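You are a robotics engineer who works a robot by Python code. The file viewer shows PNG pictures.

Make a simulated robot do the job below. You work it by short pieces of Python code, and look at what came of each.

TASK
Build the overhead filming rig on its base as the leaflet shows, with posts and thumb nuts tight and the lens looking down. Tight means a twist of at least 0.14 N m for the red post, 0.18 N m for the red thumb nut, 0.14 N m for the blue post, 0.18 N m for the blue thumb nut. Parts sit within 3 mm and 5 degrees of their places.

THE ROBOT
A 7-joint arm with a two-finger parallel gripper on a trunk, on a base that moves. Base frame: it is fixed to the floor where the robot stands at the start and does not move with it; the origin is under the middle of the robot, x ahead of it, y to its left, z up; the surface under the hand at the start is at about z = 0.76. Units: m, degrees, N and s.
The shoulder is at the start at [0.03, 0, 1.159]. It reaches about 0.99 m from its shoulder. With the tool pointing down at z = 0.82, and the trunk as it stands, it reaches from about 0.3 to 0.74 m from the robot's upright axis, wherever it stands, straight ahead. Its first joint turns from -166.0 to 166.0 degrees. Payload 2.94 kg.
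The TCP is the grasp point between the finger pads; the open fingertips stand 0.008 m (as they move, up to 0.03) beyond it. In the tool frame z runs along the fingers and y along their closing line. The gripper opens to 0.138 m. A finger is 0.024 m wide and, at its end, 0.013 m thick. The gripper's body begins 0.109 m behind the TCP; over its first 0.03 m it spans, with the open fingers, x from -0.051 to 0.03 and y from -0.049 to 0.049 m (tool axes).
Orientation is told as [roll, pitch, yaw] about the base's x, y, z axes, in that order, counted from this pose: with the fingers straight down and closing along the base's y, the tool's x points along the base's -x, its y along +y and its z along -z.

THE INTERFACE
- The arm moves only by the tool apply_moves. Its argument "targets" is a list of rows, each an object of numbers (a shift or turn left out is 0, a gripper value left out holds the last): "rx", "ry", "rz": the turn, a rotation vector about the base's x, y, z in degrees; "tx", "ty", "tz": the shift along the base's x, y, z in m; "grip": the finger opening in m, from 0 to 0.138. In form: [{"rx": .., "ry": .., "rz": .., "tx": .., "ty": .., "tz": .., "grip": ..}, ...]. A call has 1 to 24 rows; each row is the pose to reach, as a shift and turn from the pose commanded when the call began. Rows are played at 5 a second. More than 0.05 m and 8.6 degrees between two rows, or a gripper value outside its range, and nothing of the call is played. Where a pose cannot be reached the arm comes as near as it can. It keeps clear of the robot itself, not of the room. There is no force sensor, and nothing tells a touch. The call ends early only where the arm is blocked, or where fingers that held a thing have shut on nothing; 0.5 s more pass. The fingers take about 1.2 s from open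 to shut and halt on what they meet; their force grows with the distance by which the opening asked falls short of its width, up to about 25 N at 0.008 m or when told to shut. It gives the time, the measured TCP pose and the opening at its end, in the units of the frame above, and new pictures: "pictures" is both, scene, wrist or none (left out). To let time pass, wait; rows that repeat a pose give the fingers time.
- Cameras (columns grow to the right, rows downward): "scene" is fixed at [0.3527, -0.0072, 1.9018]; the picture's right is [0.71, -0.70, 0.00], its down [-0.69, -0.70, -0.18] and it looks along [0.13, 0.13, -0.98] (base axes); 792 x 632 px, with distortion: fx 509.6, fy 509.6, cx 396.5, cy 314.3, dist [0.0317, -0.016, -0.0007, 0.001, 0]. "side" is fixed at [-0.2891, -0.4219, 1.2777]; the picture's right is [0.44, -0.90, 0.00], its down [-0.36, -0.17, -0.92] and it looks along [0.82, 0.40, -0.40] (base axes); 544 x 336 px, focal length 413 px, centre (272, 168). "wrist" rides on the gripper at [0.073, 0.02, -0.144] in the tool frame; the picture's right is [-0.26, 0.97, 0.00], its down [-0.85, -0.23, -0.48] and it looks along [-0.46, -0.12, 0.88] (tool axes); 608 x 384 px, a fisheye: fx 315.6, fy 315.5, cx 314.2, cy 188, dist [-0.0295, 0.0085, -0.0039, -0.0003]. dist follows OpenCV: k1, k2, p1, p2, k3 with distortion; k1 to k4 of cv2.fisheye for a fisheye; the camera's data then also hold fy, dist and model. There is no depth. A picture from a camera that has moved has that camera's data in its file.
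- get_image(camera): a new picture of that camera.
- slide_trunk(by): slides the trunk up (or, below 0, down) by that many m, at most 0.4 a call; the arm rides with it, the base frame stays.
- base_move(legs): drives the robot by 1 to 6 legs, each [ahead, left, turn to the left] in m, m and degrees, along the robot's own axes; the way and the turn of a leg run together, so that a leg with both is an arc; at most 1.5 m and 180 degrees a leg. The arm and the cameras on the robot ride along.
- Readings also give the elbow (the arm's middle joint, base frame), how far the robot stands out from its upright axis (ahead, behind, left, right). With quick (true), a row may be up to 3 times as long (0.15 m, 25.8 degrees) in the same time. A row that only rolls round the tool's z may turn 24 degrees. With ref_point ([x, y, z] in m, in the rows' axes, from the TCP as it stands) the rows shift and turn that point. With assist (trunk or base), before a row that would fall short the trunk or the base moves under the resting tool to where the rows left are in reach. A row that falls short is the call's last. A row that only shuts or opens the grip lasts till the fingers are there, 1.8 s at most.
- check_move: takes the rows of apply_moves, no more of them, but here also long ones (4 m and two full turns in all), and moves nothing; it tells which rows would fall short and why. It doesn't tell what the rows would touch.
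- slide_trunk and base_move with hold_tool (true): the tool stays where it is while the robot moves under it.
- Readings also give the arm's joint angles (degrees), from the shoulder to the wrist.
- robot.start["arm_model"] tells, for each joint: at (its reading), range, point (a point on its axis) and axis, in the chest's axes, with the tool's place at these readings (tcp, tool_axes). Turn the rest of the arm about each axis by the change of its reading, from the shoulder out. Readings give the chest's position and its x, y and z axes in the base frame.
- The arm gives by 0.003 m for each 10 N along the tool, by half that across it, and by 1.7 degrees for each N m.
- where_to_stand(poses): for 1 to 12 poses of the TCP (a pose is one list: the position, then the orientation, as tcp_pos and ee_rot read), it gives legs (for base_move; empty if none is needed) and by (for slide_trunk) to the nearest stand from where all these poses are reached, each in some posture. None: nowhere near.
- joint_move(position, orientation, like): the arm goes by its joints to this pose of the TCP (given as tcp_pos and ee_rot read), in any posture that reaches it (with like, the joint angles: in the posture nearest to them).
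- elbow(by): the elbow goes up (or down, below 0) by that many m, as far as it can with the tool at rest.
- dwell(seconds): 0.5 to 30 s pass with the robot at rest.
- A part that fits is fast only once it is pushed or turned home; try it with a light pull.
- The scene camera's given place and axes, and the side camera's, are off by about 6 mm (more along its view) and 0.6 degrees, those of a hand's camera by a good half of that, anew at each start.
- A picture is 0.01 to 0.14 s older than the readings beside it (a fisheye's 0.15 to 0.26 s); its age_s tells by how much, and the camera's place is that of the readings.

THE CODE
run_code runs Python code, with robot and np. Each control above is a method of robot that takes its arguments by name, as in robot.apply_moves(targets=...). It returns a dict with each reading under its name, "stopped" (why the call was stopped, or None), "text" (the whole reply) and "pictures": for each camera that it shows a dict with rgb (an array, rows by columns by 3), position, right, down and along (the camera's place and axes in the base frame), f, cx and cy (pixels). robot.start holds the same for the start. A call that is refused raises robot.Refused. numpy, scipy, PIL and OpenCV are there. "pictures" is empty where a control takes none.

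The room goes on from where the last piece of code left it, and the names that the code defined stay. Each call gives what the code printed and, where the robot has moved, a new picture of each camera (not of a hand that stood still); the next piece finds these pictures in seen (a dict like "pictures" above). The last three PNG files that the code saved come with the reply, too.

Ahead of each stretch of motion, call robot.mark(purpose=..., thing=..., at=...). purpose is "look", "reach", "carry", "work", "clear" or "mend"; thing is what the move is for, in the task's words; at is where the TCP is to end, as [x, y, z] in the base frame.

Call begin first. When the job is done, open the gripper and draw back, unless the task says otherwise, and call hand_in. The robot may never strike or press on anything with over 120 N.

Request:
begin()

```text
The code runs in /workdir/runs/start0.
time: 0.0
tcp_pos: [0.3992, -0.0457, 1.0548]
ee_rot: [0.1, 0.2, 0.0]
opening: 0.1378
joint angles: [6.9, 6.5, -0.5, 121.2, 0.1, 52.3, -7.4]
elbow: [0.1047, -0.0095, 1.5136]
trunk travel left (down, up): [-0.379, 0.075]
robot x, y, heading: [0.0002, -0.0034, 0.2]
stands out: [0.45, 0.283, 0.283, 0.283]
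chest position: [-0.0009, -0.0001, 1.1588]
chest axes: [[1.0, 0.0, 0.0], [0.0, 1.0, 0.0], [0.0, 0.0, 1.0]]
at 0 s; pictures: scene, wrist, side
```

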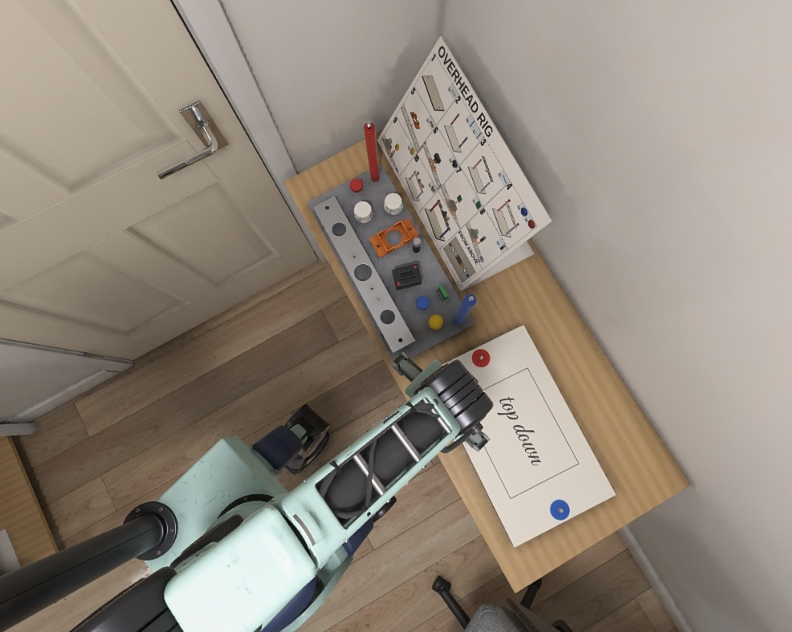

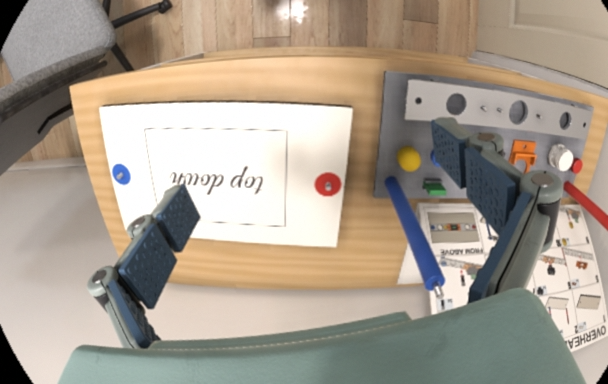

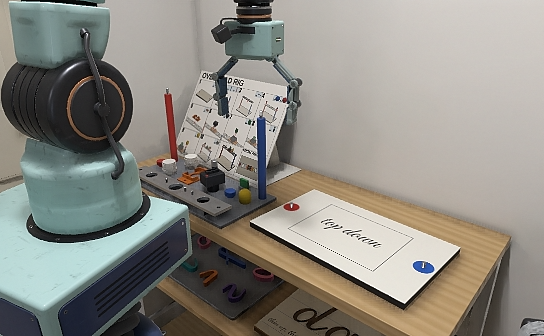

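```python
from PIL import Image
import cv2
print(robot.start.keys())
print(robot.start['text'])
print(robot.start['arm_model'])
P=robot.start['pictures']
for k in P: print(k,{a:b for a,b in P[k].items() if a!='rgb'})
def crop(img,box,s,name):
    im=Image.fromarray(np.asarray(img).astype(np.uint8)).crop(box)
    im=im.resize((int(im.width*s),int(im.height*s)),Image.LANCZOS); im.save(name)
crop(P['scene']['rgb'],(370,30,560,300),5,'a.png')
crop(P['scene']['rgb'],(290,110,500,380),5,'b.png')
crop(P['side']['rgb'],(130,60,330,240),6,'c.png')
```

```text
dict_keys(['stopped', 'text', 'time', 'tcp_pos', 'ee_rot', 'opening', 'joint angles', 'elbow', 'trunk travel left (down, up)', 'robot x, y, heading', 'stands out', 'chest position', 'chest axes', 'pictures', 'arm_model'])
time: 0.0
tcp_pos: [0.3992, -0.0457, 1.0548]
ee_rot: [0.1, 0.2, 0.0]
opening: 0.1378
joint angles: [6.9, 6.5, -0.5, 121.2, 0.1, 52.3, -7.4]
elbow: [0.1047, -0.0095, 1.5136]
trunk travel left (down, up): [-0.379, 0.075]
robot x, y, heading: [0.0002, -0.0034, 0.2]
stands out: [0.45, 0.283, 0.283, 0.283]
chest position: [-0.0009, -0.0001, 1.1588]
chest axes: [[1.0, 0.0, 0.0], [0.0, 1.0, 0.0], [0.0, 0.0, 1.0]]
{'at': [6.86, 6.47, -0.46, 121.22, 0.07, 52.31, -7.36], 'range': [[-164.0, 164.0], [-84.0, 118.0], [-147.0, 147.0], [2.0, 147.0], [-164.0, 164.0], [-115.0, 115.0], [-172.0, 172.0]], 'point': [[0.03, 0.0, -0.14], [0.03, 0.0, 0.0], [0.0421, -0.0015, 0.1073], [0.104, -0.0092, 0.3539], [0.2126, -0.0232, 0.3125], [0.3994, -0.0473, 0.167], [0.3994, -0.0473, 0.097]], 'axis': [[0.0, 0.0, -1.0], [0.1194, 0.9928, 0.0], [0.1118, -0.0135, 0.9936], [0.1273, 0.9919, -0.0009], [0.7849, -0.1013, -0.6113], [0.128, 0.9918, 0.0], [0.0001, 0.0, -1.0]], 'slides': [False, False, False, False, False, False, False], 'tcp': [0.3994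, -0.0473, -0.105], 'tool_axes': [[-1.0, -0.0001, -0.0001], [-0.0001, 1.0, 0.0], [0.0001, 0.0, -1.0]]}
scene {'position': array([ 0.3527, -0.0072,  1.9018]), 'right': array([ 0.7101, -0.7041,  0.    ]), 'down': array([-0.6924, -0.6983, -0.1819]), 'along': array([ 0.1281,  0.1291, -0.9833]), 'f': 509.6, 'cx': 396.5, 'cy': 314.3, 'fy': 509.6, 'dist': array([ 0.0317, -0.016 , -0.0007,  0.001 ,  0.    ]), 'model': 'radial', 'age_s': 0.06}
wrist {'position': array([ 0.3263, -0.0277,  1.1978]), 'right': array([2.609e-01, 9.654e-01, 5.000e-04]), 'down': array([ 0.8491, -0.2298,  0.4758]), 'along': array([ 0.4593, -0.1237, -0.8796]), 'f': 315.6, 'cx': 314.2, 'cy': 188.0, 'fy': 315.5, 'dist': array([-0.0295,  0.0085, -0.0039, -0.0003]), 'model': 'fisheye', 'age_s': 0.187}
side {'position': array([-0.2891, -0.4219,  1.2777]), 'right': array([ 0.4397, -0.8982,  0.    ]), 'down': array([-0.3553, -0.1739, -0.9184]), 'along': array([ 0.8249,  0.4038, -0.3956]), 'f': 413.4, 'cx': 272.0, 'cy': 168.0, 'age_s': 0.098}
at 0 s; pictures: a.png, b.png, c.png
```

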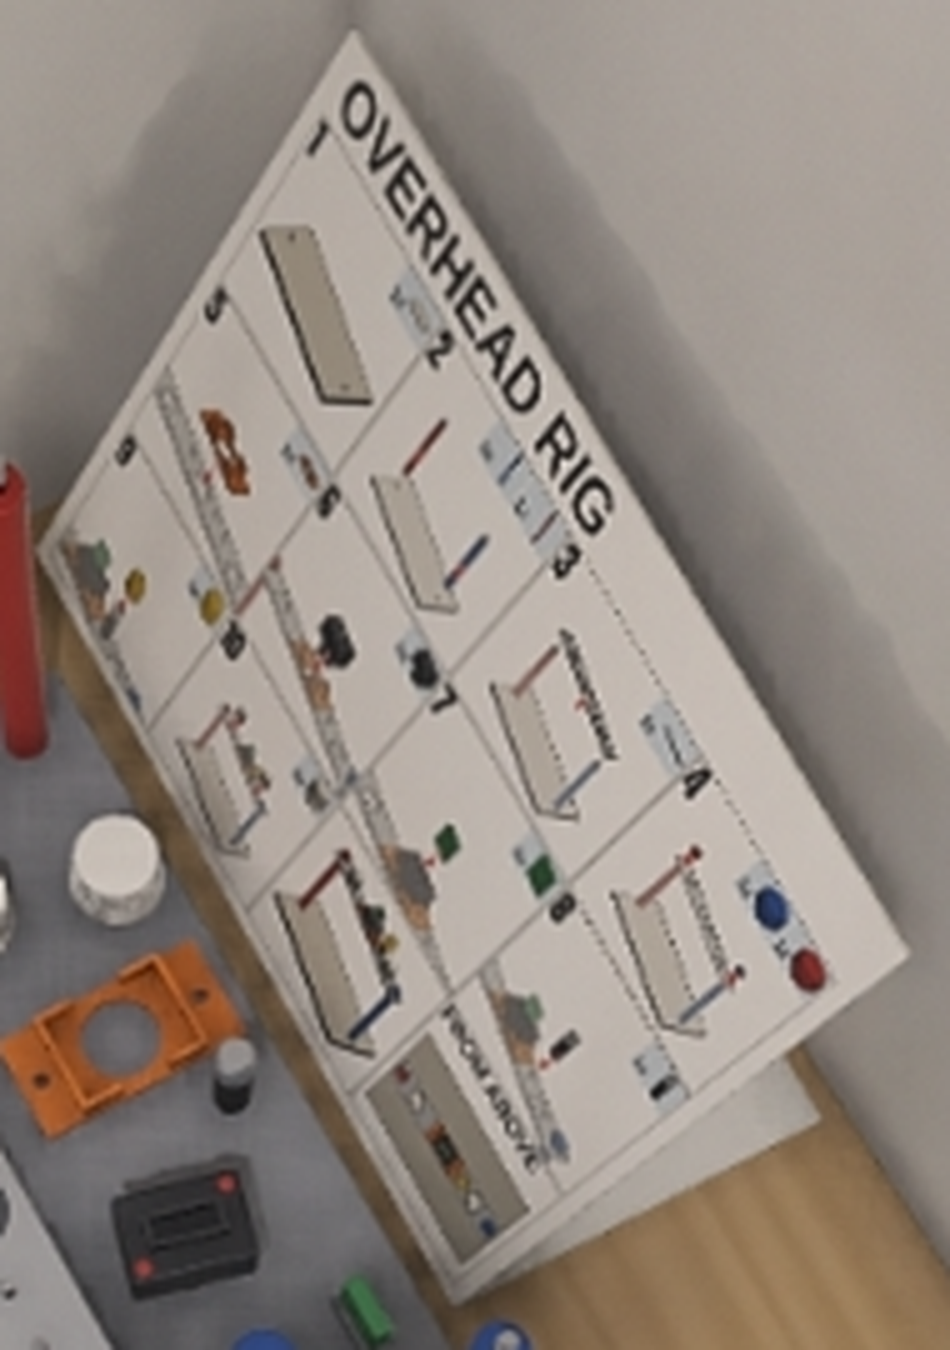

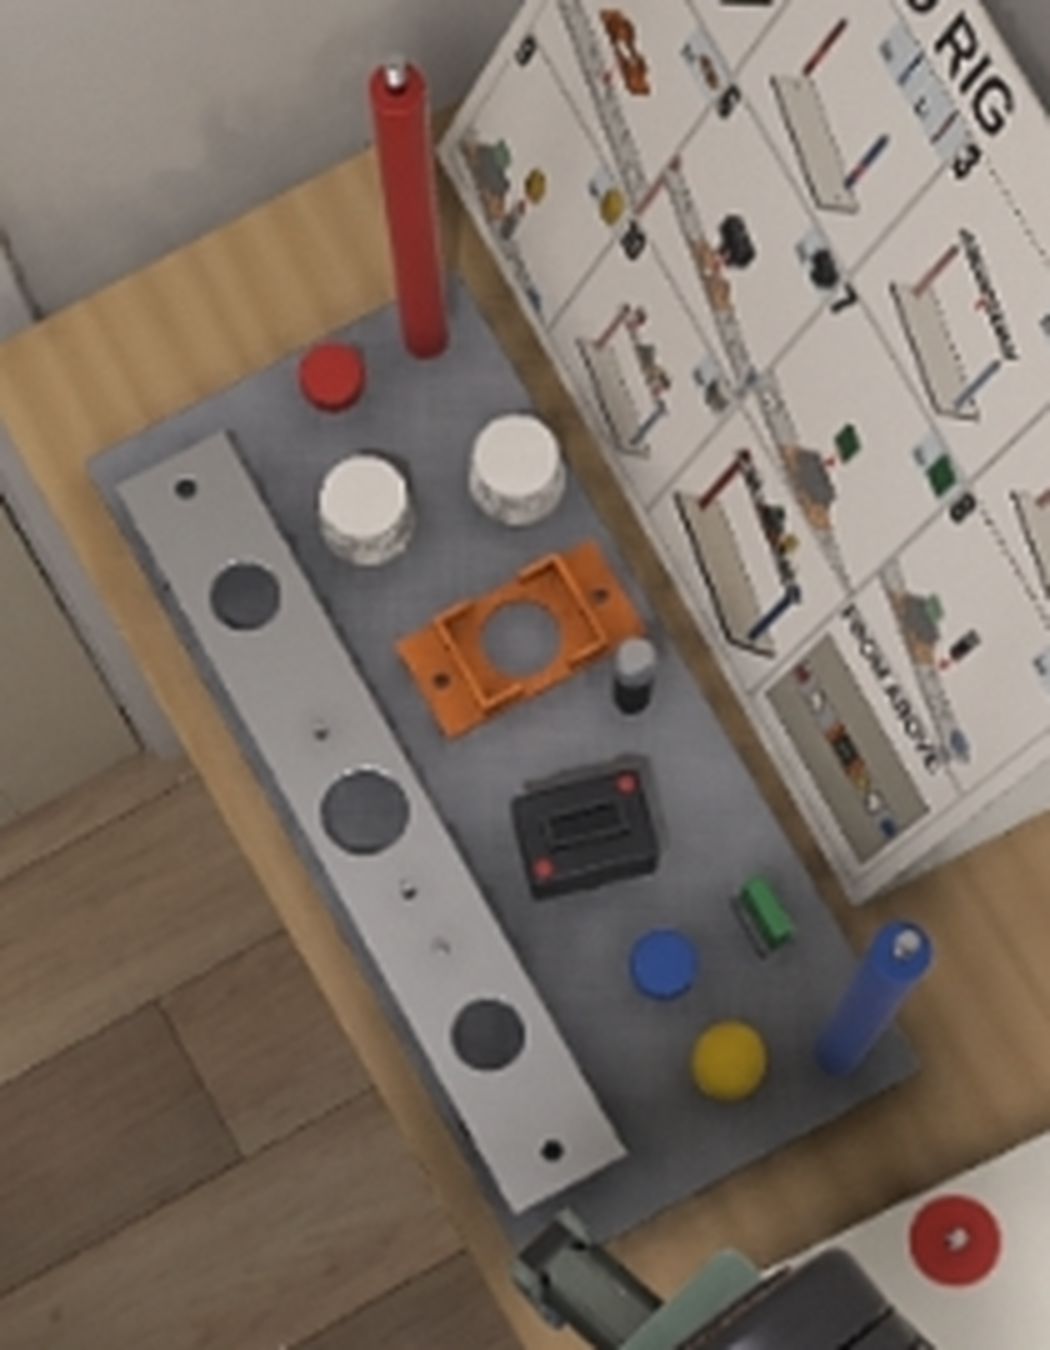

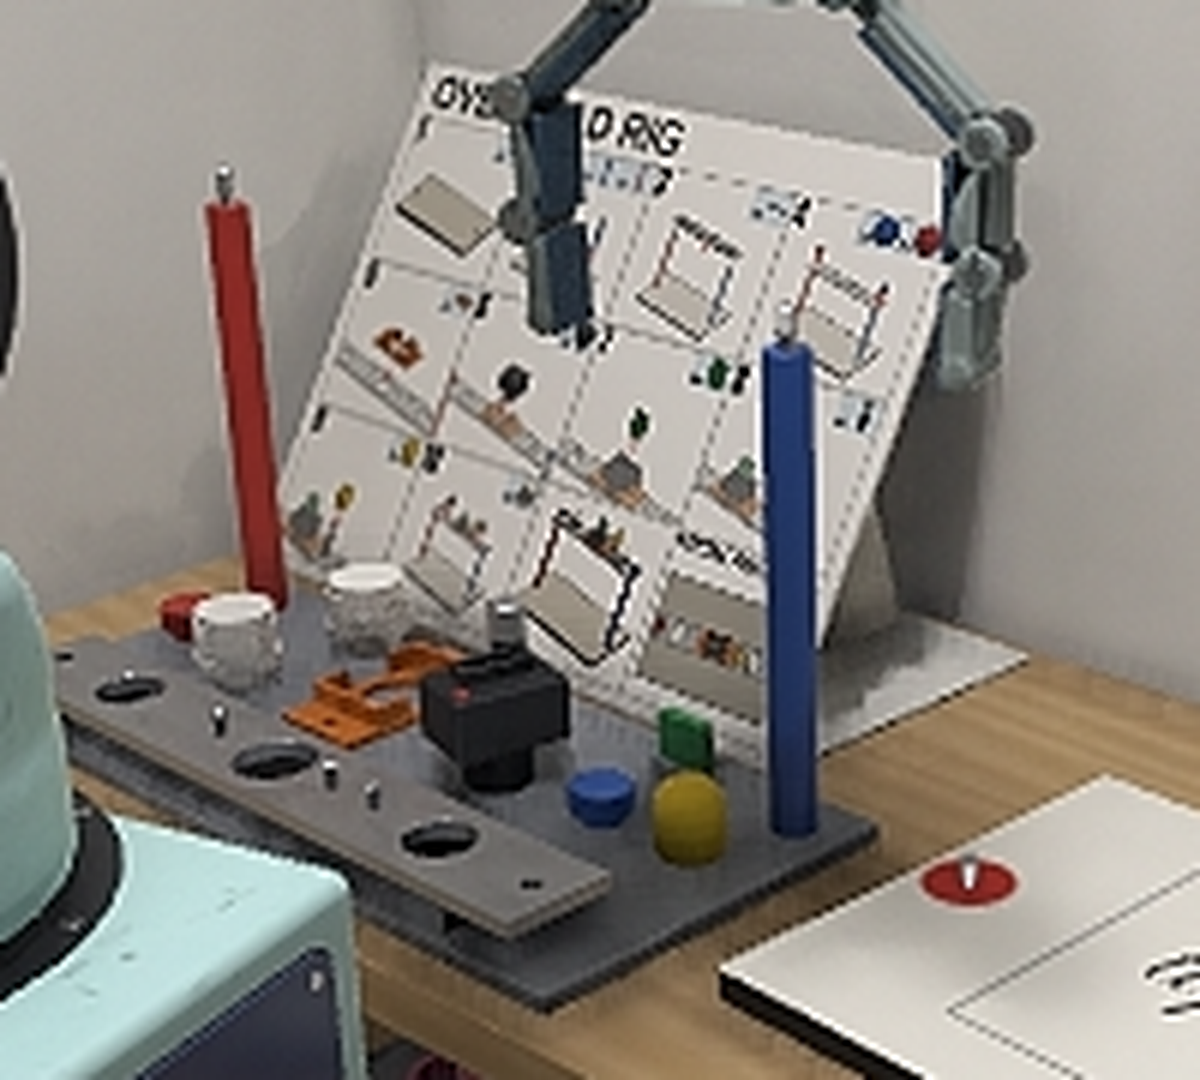

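```python
from scipy.spatial.transform import Rotation as Rot
from scipy.optimize import least_squares
np.set_printoptions(precision=4,suppress=True,linewidth=160)
def Kof(c): return np.array([[c['f'],0,c['cx']],[0,c.get('fy',c['f']),c['cy']],[0,0,1.]])
def Rof(c):
    R=np.array([c['right'],c['down'],c['along']],float)
    u,s,vt=np.linalg.svd(R); return u@vt
def ray(c,uv):
    p=np.array(uv,float).reshape(-1,1,2); K=Kof(c)
    if c.get('model')=='fisheye': n=cv2.fisheye.undistortPoints(p,K,np.array(c['dist'],float))
    elif 'dist' in c: n=cv2.undistortPoints(p,K,np.array(c['dist'],float))
    else: n=cv2.undistortPoints(p,K,np.zeros(5))
    n=n.reshape(-1,2); d=np.c_[n,np.ones(len(n))]@Rof(c)
    d/=np.linalg.norm(d,axis=1)[:,None]
    return d[0] if np.ndim(uv)==1 else d
def proj(c,X):
    X=np.array(X,float); one=X.ndim==1
    Y=(X.reshape(-1,3)-c['position'])@Rof(c).T; K=Kof(c)
    if c.get('model')=='fisheye': uv,_=cv2.fisheye.projectPoints(Y.reshape(-1,1,3),np.zeros(3),np.zeros(3),K,np.array(c['dist'],float))
    else: uv,_=cv2.projectPoints(Y.reshape(-1,1,3),np.zeros(3),np.zeros(3),K,np.array(c.get('dist',np.zeros(5)),float))
    uv=uv.reshape(-1,2); return uv[0] if one else uv
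def onz(c,uv,z):
    d=ray(c,uv); p=np.array(c['position'])
    if d.ndim==1: return p+d*(z-p[2])/d[2]
    return p+d*((z-p[2])/d[:,2])[:,None]
def tri(*obs):
    A=np.zeros((3,3));b=np.zeros(3)
    for c,uv in obs:
        d=ray(c,uv);M=np.eye(3)-np.outer(d,d);A+=M;b+=M@c['position']
    X=np.linalg.solve(A,b)
    return X,[np.round(proj(c,X)-uv,1) for c,uv in obs]
from PIL import ImageDraw
def gcrop(c,box,s,name,step=10,pts=None,gamma=1.0):
    img=c['rgb'] if isinstance(c,dict) else c
    a=np.asarray(img).astype(float)
    if gamma!=1: a=255*(a/255)**gamma
    im=Image.fromarray(a.clip(0,255).astype(np.uint8)).crop(box)
    im=im.resize((int(im.width*s),int(im.height*s)),Image.BICUBIC); d=ImageDraw.Draw(im)
    if step:
        for x in range((box[0]//step+1)*step,box[2],step):
            X=(x-box[0]+.5)*s; d.line([X,0,X,8],fill=(0,255,0)); d.text((X-8,9),str(x),fill=(0,255,0))
            for y in range((box[1]//step+1)*step,box[3],step):
                Y=(y-box[1]+.5)*s; d.point([X,Y],fill=(0,255,0)); d.point([X+1,Y],fill=(0,255,0));d.point([X,Y+1],fill=(0,255,0))
        for y in range((box[1]//step+1)*step,box[3],step):
            Y=(y-box[1]+.5)*s; d.line([0,Y,8,Y],fill=(0,255,0)); d.text((10,Y-5),str(y),fill=(0,255,0))
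    if pts is not None:
        for u,v in np.array(pts).reshape(-1,2):
            X=(u-box[0]+.5)*s;Y=(v-box[1]+.5)*s; d.ellipse([X-1.5,Y-1.5,X+1.5,Y+1.5],fill=(255,0,255))
    im.save(name)
def avg(cam,n=8):
    L=[robot.get_image(camera=cam)['pictures'][cam] for i in range(n)]
    c=dict(L[-1]); c['rgb']=np.mean([l['rgb'].astype(float) for l in L],0)
    return c
r=robot.get_image(camera='scene'); print(r['text'])
S0=avg('scene');D0=avg('side');W0=avg('wrist')
print(np.abs(S0['rgb']-P['scene']['rgb']).mean())
r=robot.get_image(camera='scene'); print(r['text'])
src=np.float32([[440.3,35.8],[551.5,220.3],[461,290.3],[377,138.5]])
dst=np.float32([[0,0],[1400,0],[1400,1050],[0,1050]])
H=cv2.getPerspectiveTransform(src,dst)
Image.fromarray(cv2.warpPerspective(S0['rgb'].astype(np.uint8),H,(1400,1050),flags=cv2.INTER_CUBIC)).save('a.png')
gcrop(W0,(360,50,608,370),4,'b.png',step=20)
```

```text
taken
0.6465837668616545
taken
at 0 s; pictures: a.png, b.png
```

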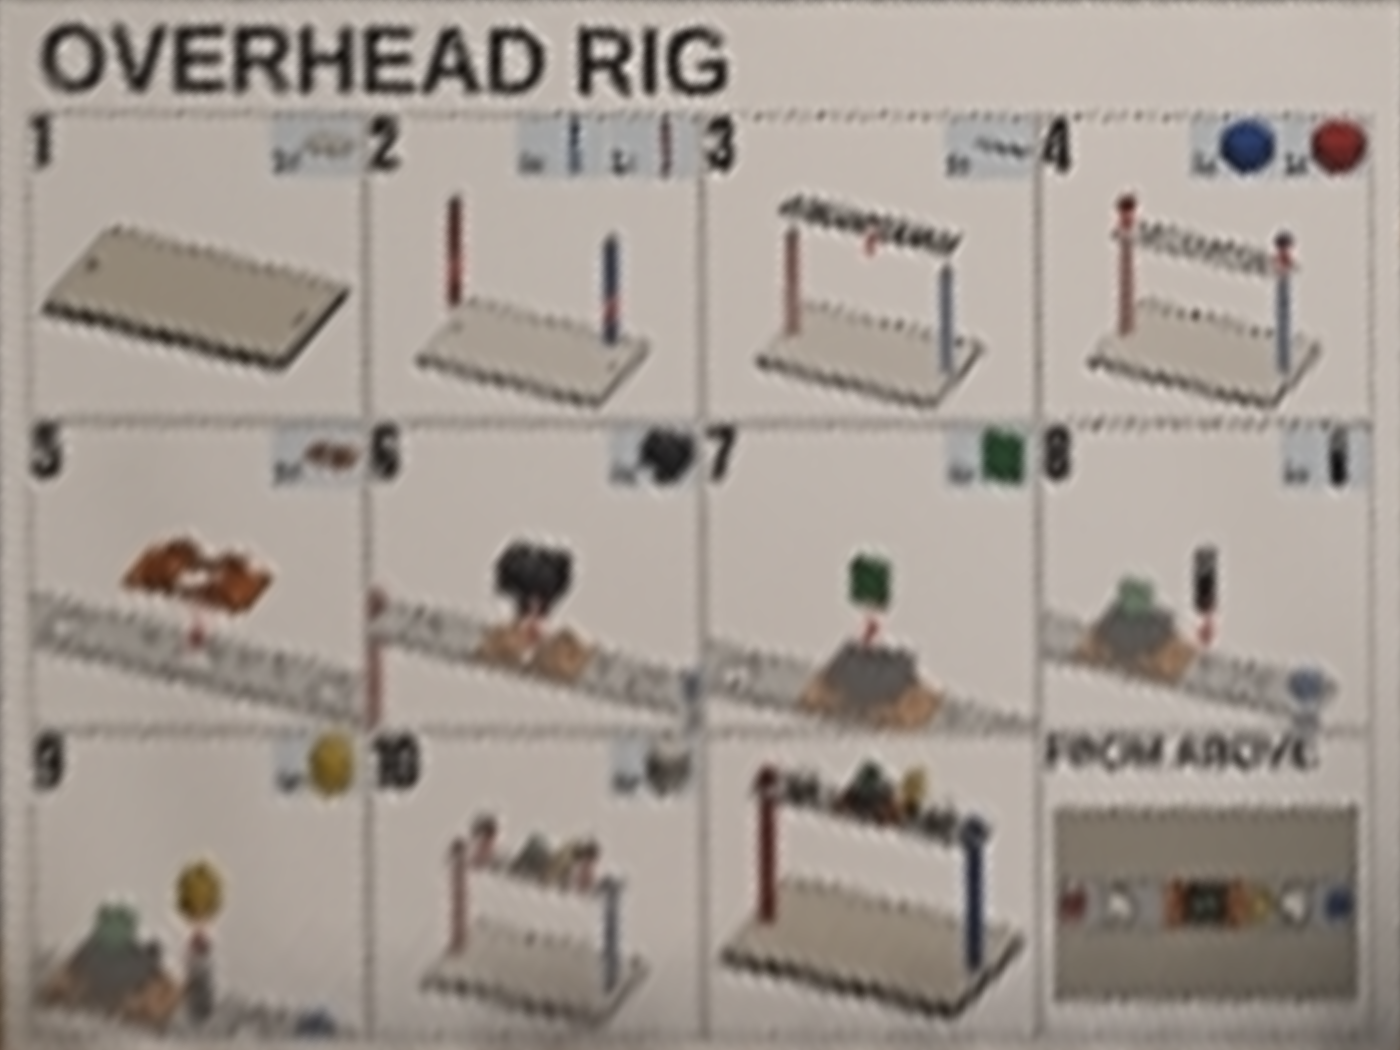

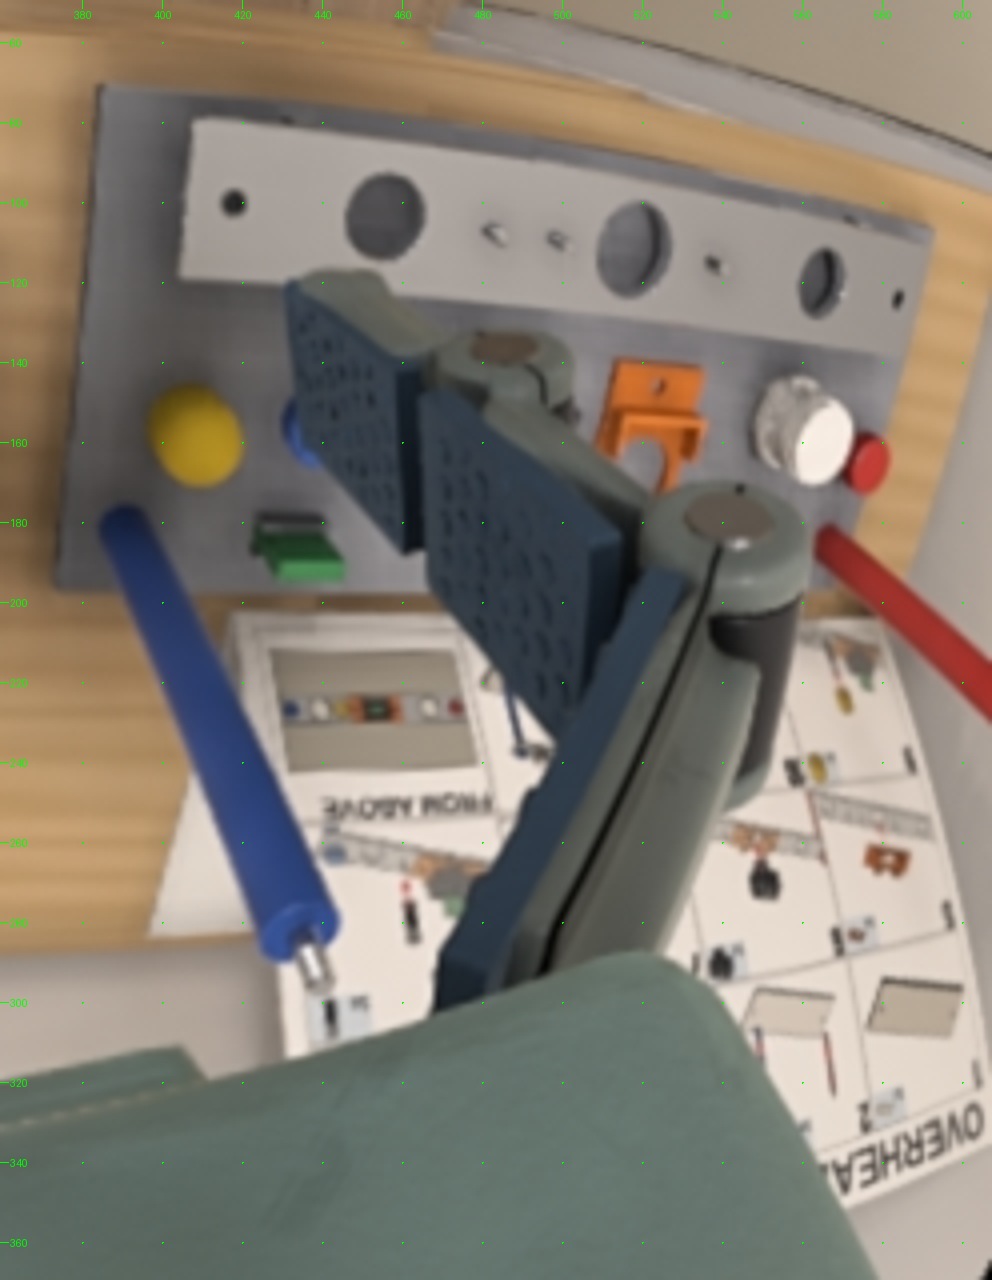

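```python
gcrop(S0,(300,110,440,260),8,'a.png')
gcrop(S0,(340,240,500,380),8,'b.png')
gcrop(D0,(135,140,315,235),8,'c.png')
```

```text
at 0 s; pictures: a.png, b.png, c.png
```

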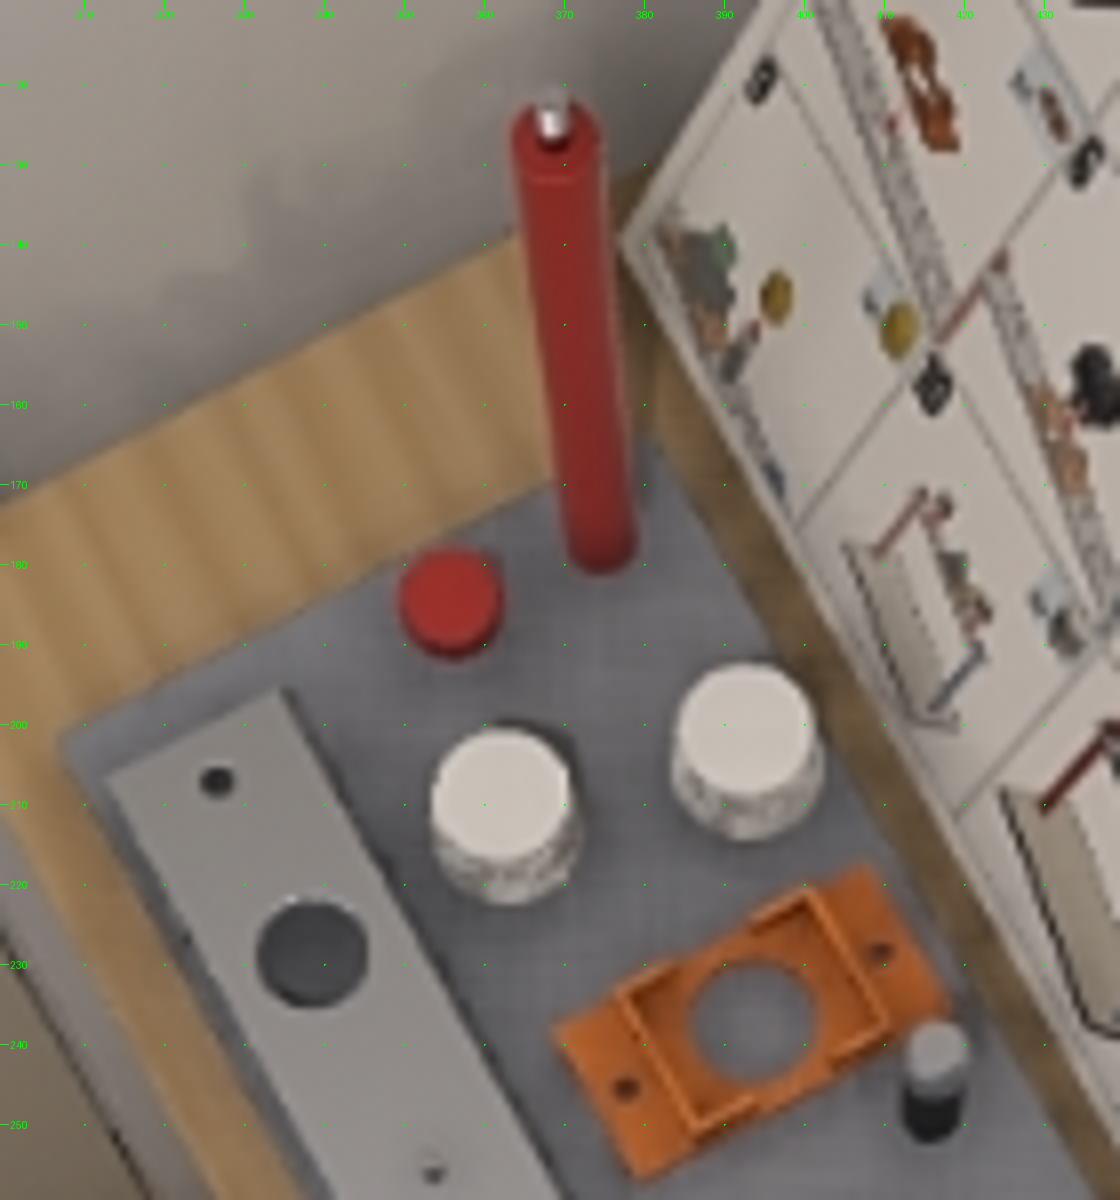

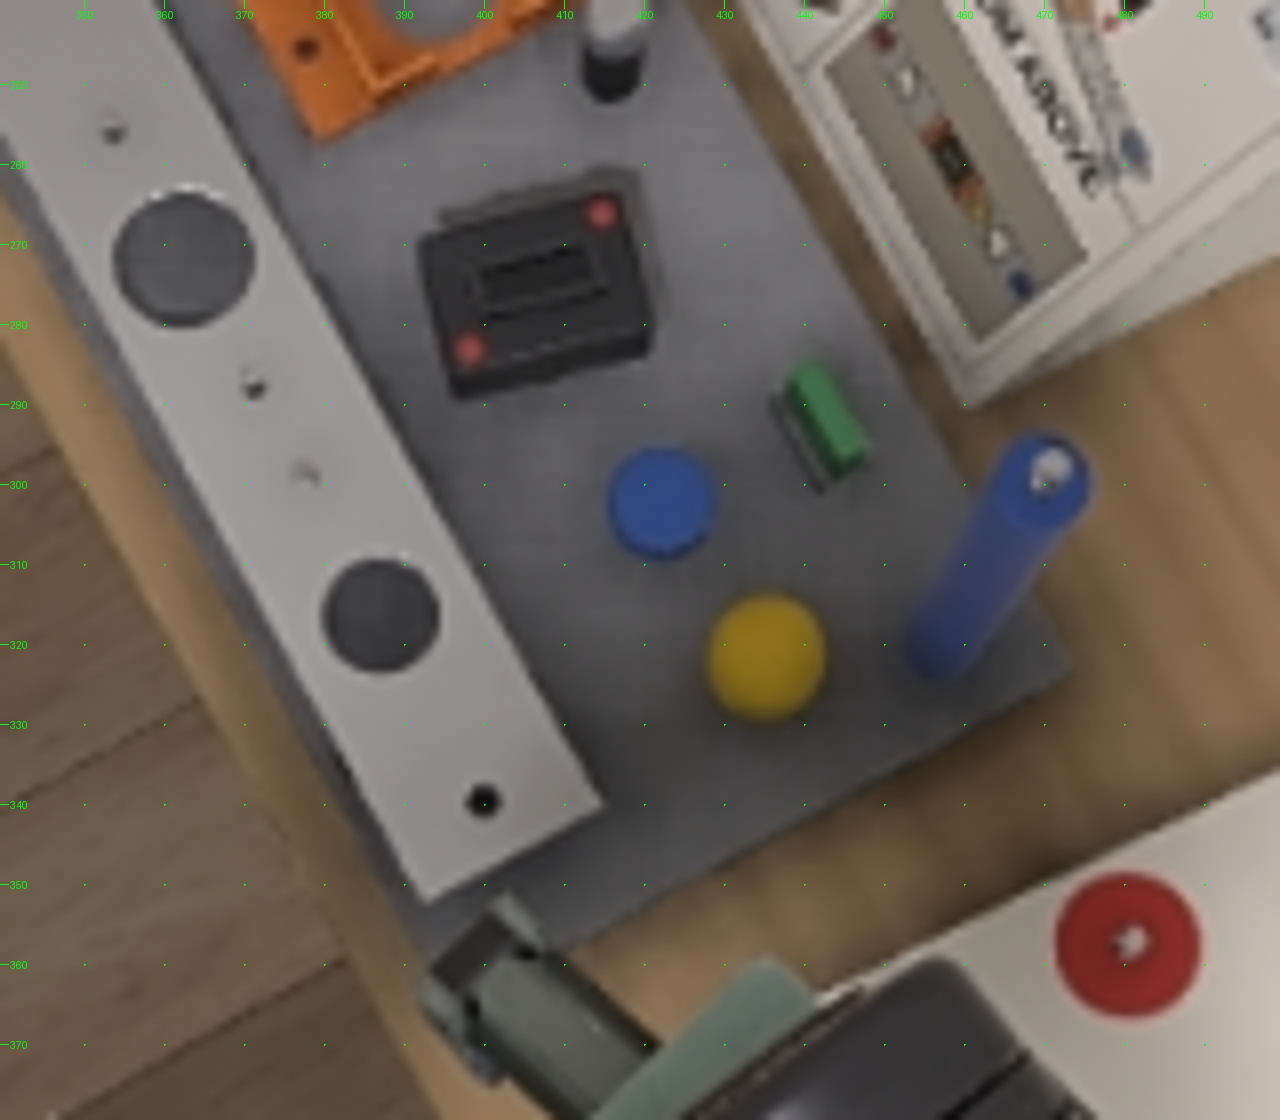

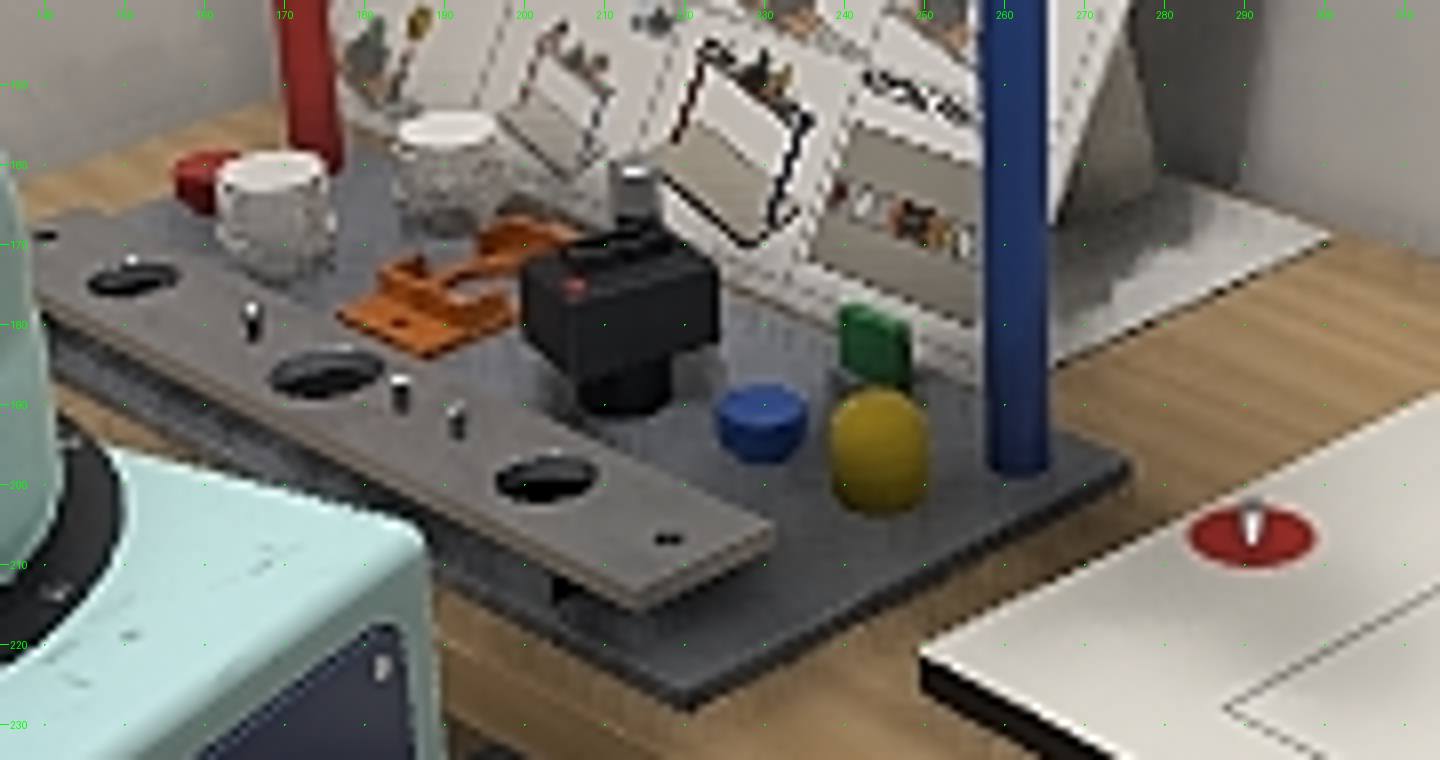

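```python
def tiles(items,name,half=12,s=14,cols=4,gamma=1.0):
    T=[]
    for it in items:
        c,uv=it[0],it[1]; pts=it[2] if len(it)>2 else None
        u,v=int(round(uv[0])),int(round(uv[1]))
        gcrop(c,(u-half,v-half,u+half,v+half),s,'_t.bmp',step=5 if half<=25 else 10,pts=pts,gamma=gamma); T.append(Image.open('_t.bmp').copy())
    w,h=T[0].size; rows=(len(T)+cols-1)//cols
    M=Image.new('RGB',((w+4)*min(cols,len(T)),(h+4)*rows))
    for i,t in enumerate(T): M.paste(t,((i%cols)*(w+4),(i//cols)*(h+4)))
    M.save(name)
tiles([(S0,(481,357)),(S0,(560,509)),(S0,(523,326)),(S0,(615,494)),(S0,(514,545)),(S0,(369,125)),(S0,(471,298)),(S0,(457,322))],'a.png')
tiles([(W0,(328,184)),(W0,(121,174)),(W0,(338,247)),(W0,(352,107)),(W0,(99,107)),(W0,(439,293)),(W0,(483,108)),(W0,(538,115))],'b.png')
tiles([(D0,(291,206)),(D0,(423,266)),(D0,(314,189)),(D0,(460,248)),(D0,(404,304)),(D0,(250,221)),(D0,(167,91)),(D0,(261,115))],'c.png')
```

```text
at 0 s; pictures: a.png, b.png, c.png
```

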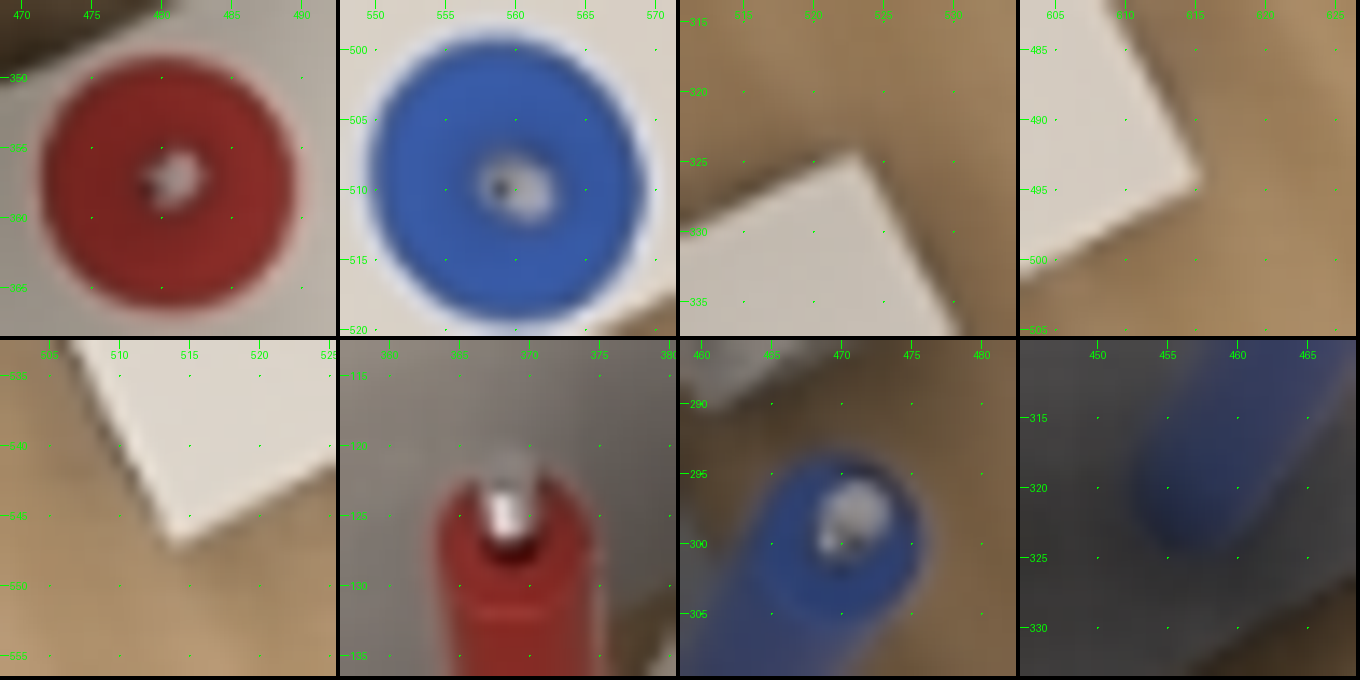

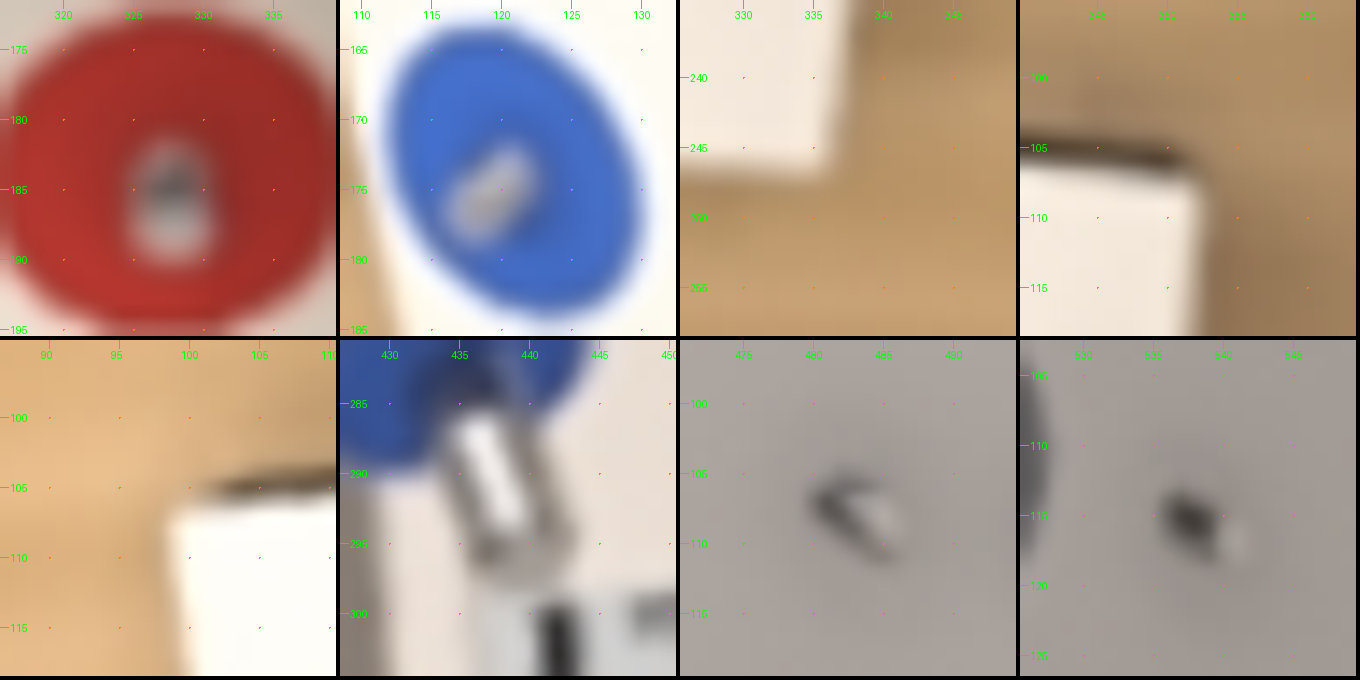

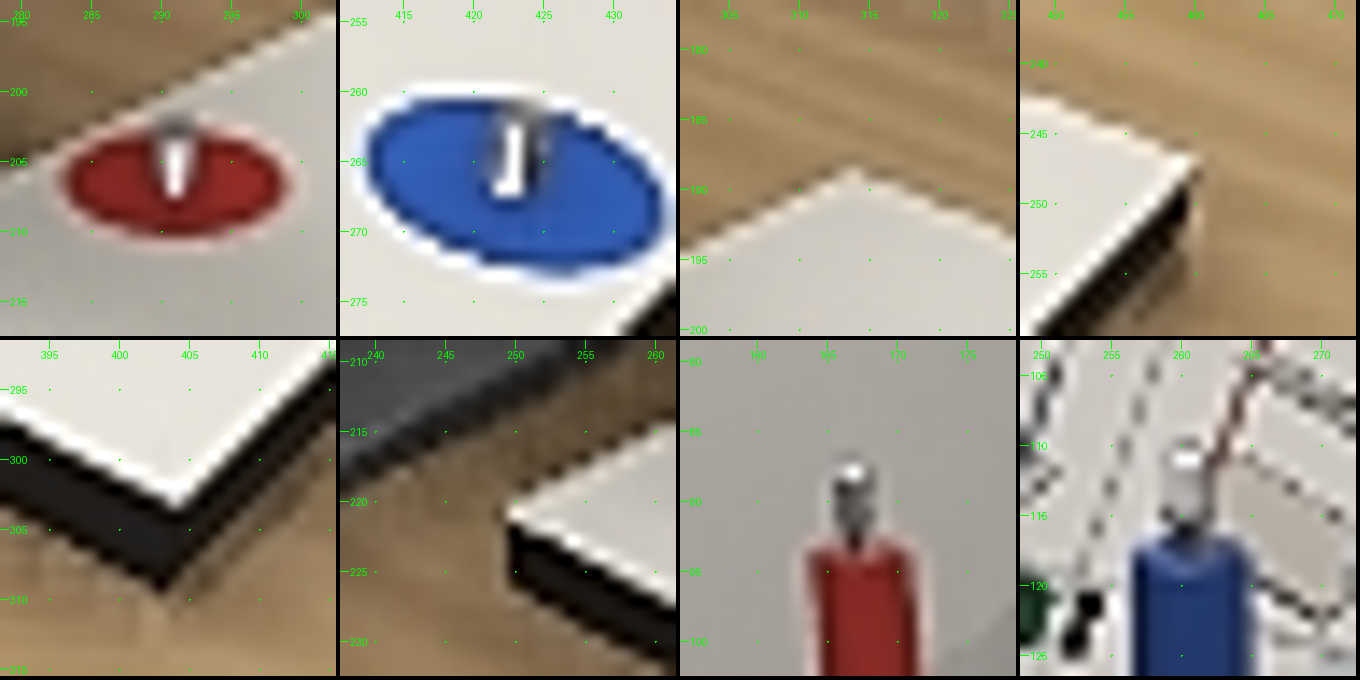

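```python
IM={'S':(S0,'scene'),'D':(D0,'side'),'W0':(W0,'wrist')}
OB=[]
def add(im,**kw):
    global OB
    for k,v in kw.items():
        OB=[o for o in OB if not(o[0]==im and o[1]==k)]
        OB.append((im,k,np.array(v[:2],float),v[2] if len(v)>2 else 0.4))
add('S',rd=(480.4,357.6),bd=(559.4,509.2),cFL=(523.1,324.2),cFR=(615.5,494.6),cNR=(513.9,547.3),rtop=(368.9,126.8),btop=(470.1,299.6),hB=(399.9,339.6),hR=(326.5,207.1),lB=(387.0,316.4),lR=(338.4,228.7),hC=(362.5,271.9),xNB=(392.8,352.7),xFB=(415.0,340.0),xFR=(334.4,195.4),xNR=(312.4,206.8),tFR=(473.4,322.5),crN=(377.7,245.3),crF=(409.4,228.3),rn=(355.7,184.1),bn=(422.2,301.9),L1=(362.0,208.5),L2=(392.6,200.6))
add('W0',rd=(327.7,184.0),bd=(120.9,173.8),cFL=(336.0,247.3),cNL=(352.6,107.3),cNR=(98.4,106.6),btop=(434.6,282.2,0.7),hB=(417.8,100.0),hR=(583.8,124.2),lB=(455.6,103.3),hC=(517.9,111.6),lR=(564.9,120.0),xNB=(407.6,78.6),xFB=(404.0,118.9),tFR=(373.3,196.8,0.7),tNR=(385.0,70.6,0.7),crN=(524.0,145.8),rn=(577.0,165.3,0.7),L1=(564.6,159.4,0.7))
add('D',rd=(290.9,206.5),bd=(422.9,266.8),cFL=(313.9,188.5),cFR=(460.3,247.0),cNR=(404.0,303.7),cNL=(249.3,221.0),rtop=(167.1,93.5,0.7),btop=(260.5,117.8),hB=(218.0,206.8),hR=(140.0,168.8),lB=(202.8,199.3),hC=(175.4,186.1),lR=(151.0,174.3),xNB=(214.2,214.6,0.7),xFB=(231.3,205.3,0.7),tFR=(275.8,197.3,0.7),tNR=(220.3,226.0,0.7),crN=(184.5,179.7),bn=(229.7,190.3),L1=(168.3,160.6),L2=(190.4,155.4))
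def corr(c,d):
    c=dict(c);R=Rof(c)
    c['position']=np.array(c['position'])+R.T@d[:3]
    R2=Rot.from_rotvec(d[3:6]).as_matrix().T@R
    c['right'],c['down'],c['along']=R2
    return c
CAL={k:np.zeros(6) for k in('scene','side','wrist')};PT={};DP={}
PLANES=[['rd','bd','cFL','cFR','cNR','cNL'],['hB','hR','lB','lR','hC','xNB','xFB','xFR','xNR'],['rtop','btop'],['tFR','tNR'],['rn','bn'],['L1','L2'],['crN','crF']]
def cam(c,kind=None):
    if isinstance(c,str):
        d=CAL[IM[c][1]]+DP.get(c,0); return corr(IM[c][0],d)
    kind=kind or ('wrist' if c.get('model')=='fisheye' else 'scene' if 'dist' in c else 'side')
    return corr(c,CAL[kind])
def BA(show=True,sp=0.0002,sr=0.03):
    names=sorted({o[1] for o in OB}); wi=[k for k in IM if IM[k][1]=='wrist' and any(o[0]==k for o in OB)]
    for n in names:
        if n not in PT:
            ob=[(cam(o[0]),o[2]) for o in OB if o[1]==n]
            PT[n]=tri(*ob)[0] if len(ob)>1 else onz(*ob[0],0.79)
    x0=np.r_[np.concatenate([CAL[k] for k in CAL]),np.zeros(6*len(wi)),np.concatenate([PT[n] for n in names])]
    by={k:[o for o in OB if o[0]==k] for k in IM}; by={k:v for k,v in by.items() if v}
    o0=18+6*len(wi)
    def un(x): return {k:x[6*i:6*i+6] for i,k in enumerate(CAL)},{k:x[18+6*i:24+6*i] for i,k in enumerate(wi)},{n:x[o0+3*i:o0+3+3*i] for i,n in enumerate(names)}
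    def res(x):
        C,Dp,Q=un(x);r=[]
        for k,ob in by.items():
            c=corr(IM[k][0],C[IM[k][1]]+Dp.get(k,0))
            r.append(((proj(c,np.array([Q[o[1]] for o in ob]))-np.array([o[2] for o in ob]))/np.array([o[3] for o in ob])[:,None]).ravel())
        for k in C:
            s=0.55 if k=='wrist' else 1
            r.append(C[k]/(s*np.array([.004,.004,.007,.007,.007,.007])))
        for k in Dp: r.append(Dp[k]/np.r_[[sp]*3,[np.radians(sr)]*3])
        for pl in PLANES:
            z=np.array([Q[n][2] for n in pl if n in Q])
            if len(z): r.append((z-z.mean())/0.0002)
        r.append(np.array([(Q[n][2]-0.8)/10 for n in names]))
        return np.concatenate(r)
    s=least_squares(res,x0,x_scale=0.001,loss='soft_l1',f_scale=2)
    C,Dp,Q=un(s.x);CAL.update(C);PT.update(Q);DP.update(Dp)
    sd=np.sqrt(np.diag(np.linalg.pinv(s.jac.T@s.jac)));Cs,_,Qs=un(sd)
    print('cost',s.cost,len(s.fun))
    for k in C: print(k,C[k][:3]*1000,np.degrees(C[k][3:]),'sd',(Cs[k][:3]*1000).round(1),np.degrees(Cs[k][3:]).round(2))
    if show:
        for n in names:
            if show is True or n in show: print(n,Q[n],(Qs[n]*1000).round(1))
    for o in OB:
        e=proj(cam(o[0]),PT[o[1]])-o[2]
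        if np.linalg.norm(e)>2.5*o[3]: print('res',o[0],o[1],e.round(1))
BA()
print(np.linalg.norm(PT['rd']-PT['bd']),np.linalg.norm(PT['hB']-PT['hR']))
```

```text
cost 10.328178922878191 198
scene [-0.7216  4.7112  1.8765] [-0.5302 -0.3378 -0.1078] sd [3.1 3.9 5.3] [0.22 0.19 0.18]
side [-0.8491 -0.9057 -6.1734] [-0.2536 -0.0507  0.1226] sd [2.9 3.2 5.4] [0.16 0.18 0.16]
wrist [1.0134 1.0929 2.0611] [-0.008   0.1554  0.0929] sd [2.1 2.1 3.2] [0.18 0.14 0.16]
L1 [0.5935 0.3573 0.8082] [4.3 4.4 5. ]
L2 [0.656  0.3225 0.8082] [4.6 4.2 5. ]
bd [ 0.4348 -0.3956  0.7773] [3.3 3.6 4.9]
bn [0.5425 0.1133 0.7856] [3.8 3.  5. ]
btop [0.5721 0.0325 0.9886] [3.6 2.4 3.8]
cFL [ 0.6679 -0.0789  0.7773] [4.4 2.7 4.9]
cFR [ 0.5397 -0.4572  0.7773] [3.9 4.1 4.9]
cNL [ 0.4408 -0.0021  0.7772] [3.2 2.5 4.9]
cNR [ 0.3131 -0.3805  0.7773] [2.9 3.4 4.9]
crF [0.6462 0.2579 0.7729] [4.6 3.8 5.2]
crN [0.5654 0.2802 0.7729] [4.  3.9 5.2]
hB [0.4475 0.088  0.7888] [3.2 2.7 4.8]
hC [0.495  0.2557 0.7888] [3.6 3.6 4.8]
hR [0.543  0.4239 0.7888] [4.  4.8 4.8]
lB [0.4633 0.1444 0.7888] [3.3 2.9 4.8]
lR [0.5266 0.3674 0.7888] [3.8 4.3 4.8]
rd [ 0.5464 -0.0636  0.7773] [3.7 2.5 4.9]
rn [0.6294 0.4183 0.7856] [4.6 4.9 5.1]
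rtop [0.6777 0.4067 0.9886] [4.5 4.5 3.8]
tFR [0.5937 0.001  0.767 ] [4.  2.7 5.2]
tNR [0.4025 0.0547 0.767 ] [3.2 2.7 5.2]
xFB [0.4701 0.0638 0.7888] [3.3 2.6 4.8]
xFR [0.5749 0.4317 0.7888] [4.3 4.9 4.8]
xNB [0.4155 0.0787 0.7888] [3.1 2.6 4.8]
xNR [0.52   0.4471 0.7888] [4.  4.9 4.8]
0.3503004057371593 0.3492510190428553
at 0 s; pictures: none, as the robot has not moved
```

```python
S=cam('S');D=cam('D')
print('table',onz(S,[(286,181),(515,592),(690,485),(364,141)],0.761))
print('floor door/wall',onz(S,[(135,360),(316,262),(0,430),(130,372)],0.0))
print('wheel',onz(S,[(308,405),(329,428),(300,472),(286,420)],0.1))
print('chair',onz(S,[(438,580),(470,615)],0.05))
print('leaflet',tri((S,(440.3,35.8)),(D,(201.5,70.5))),onz(S,[(461,290.3),(377,138.5)],0.765),onz(S,(551.5,220.3),1.02))
def ortho(c,z,x0,x1,y0,y1,res,name=None,gamma=1):
    xs=np.arange(x1,x0,-res);ys=np.arange(y1,y0,-res)
    Y,X=np.meshgrid(ys,xs)
    uv=proj(c,np.c_[X.ravel(),Y.ravel(),np.full(X.size,z)]).reshape(X.shape+(2,)).astype(np.float32)
    im=cv2.remap(np.asarray(c['rgb']).astype(np.float32),uv[...,0],uv[...,1],cv2.INTER_CUBIC).clip(0,255)
    im=(255*(im/255)**gamma).astype(np.uint8)
    if name: Image.fromarray(im).save(name)
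    return im
poses=[[0.678,0.407,1.04,0,0,0],[0.629,0.418,0.80,0,0,0],[0.656,0.3225,0.82,0,0,0],[0.435,-0.396,1.08,0,0,0],[0.495,0.256,0.80,0,0,74],[0.49,-0.23,1.14,0,0,70]]
print(robot.where_to_stand(poses=poses)['text'])
gcrop(S0,(0,300,480,632),2.6,'a.png',step=20,gamma=0.7)
gcrop(D0,(0,0,544,336),2.4,'b.png',step=20,gamma=0.7)
gcrop(W0,(0,0,608,384),2.2,'c.png',step=20,gamma=0.8)
```

```text
table [[ 0.5236  0.5494  0.761 ]
 [ 0.2515 -0.4457  0.761 ]
 [ 0.6684 -0.5595  0.761 ]
 [ 0.7259  0.4927  0.761 ]]
floor door/wall [[-0.2366  0.7944  0.    ]
 [ 0.4986  0.5984  0.    ]
 [-0.7425  0.9393  0.    ]
 [-0.2779  0.773   0.    ]]
wheel [[ 0.1202  0.2101  0.1   ]
 [ 0.1188  0.102   0.1   ]
 [-0.0509  0.0651  0.1   ]
 [ 0.0315  0.2262  0.1   ]]
chair [[ 0.0333 -0.5134  0.05  ]
 [ 0.0328 -0.662   0.05  ]]
leaflet (array([0.8943, 0.4304, 1.0197]), [array([0.2, 0. ]), array([-0.1, -0. ])]) [[0.6277 0.0726 0.765 ]
 [0.7512 0.4736 0.765 ]] [0.7727 0.0298 1.02  ]
legs: [[0.075, 0.15, 0.0]]
by: 0.0
at 0 s; pictures: scene, wrist, side, a.png, b.png, c.png
```

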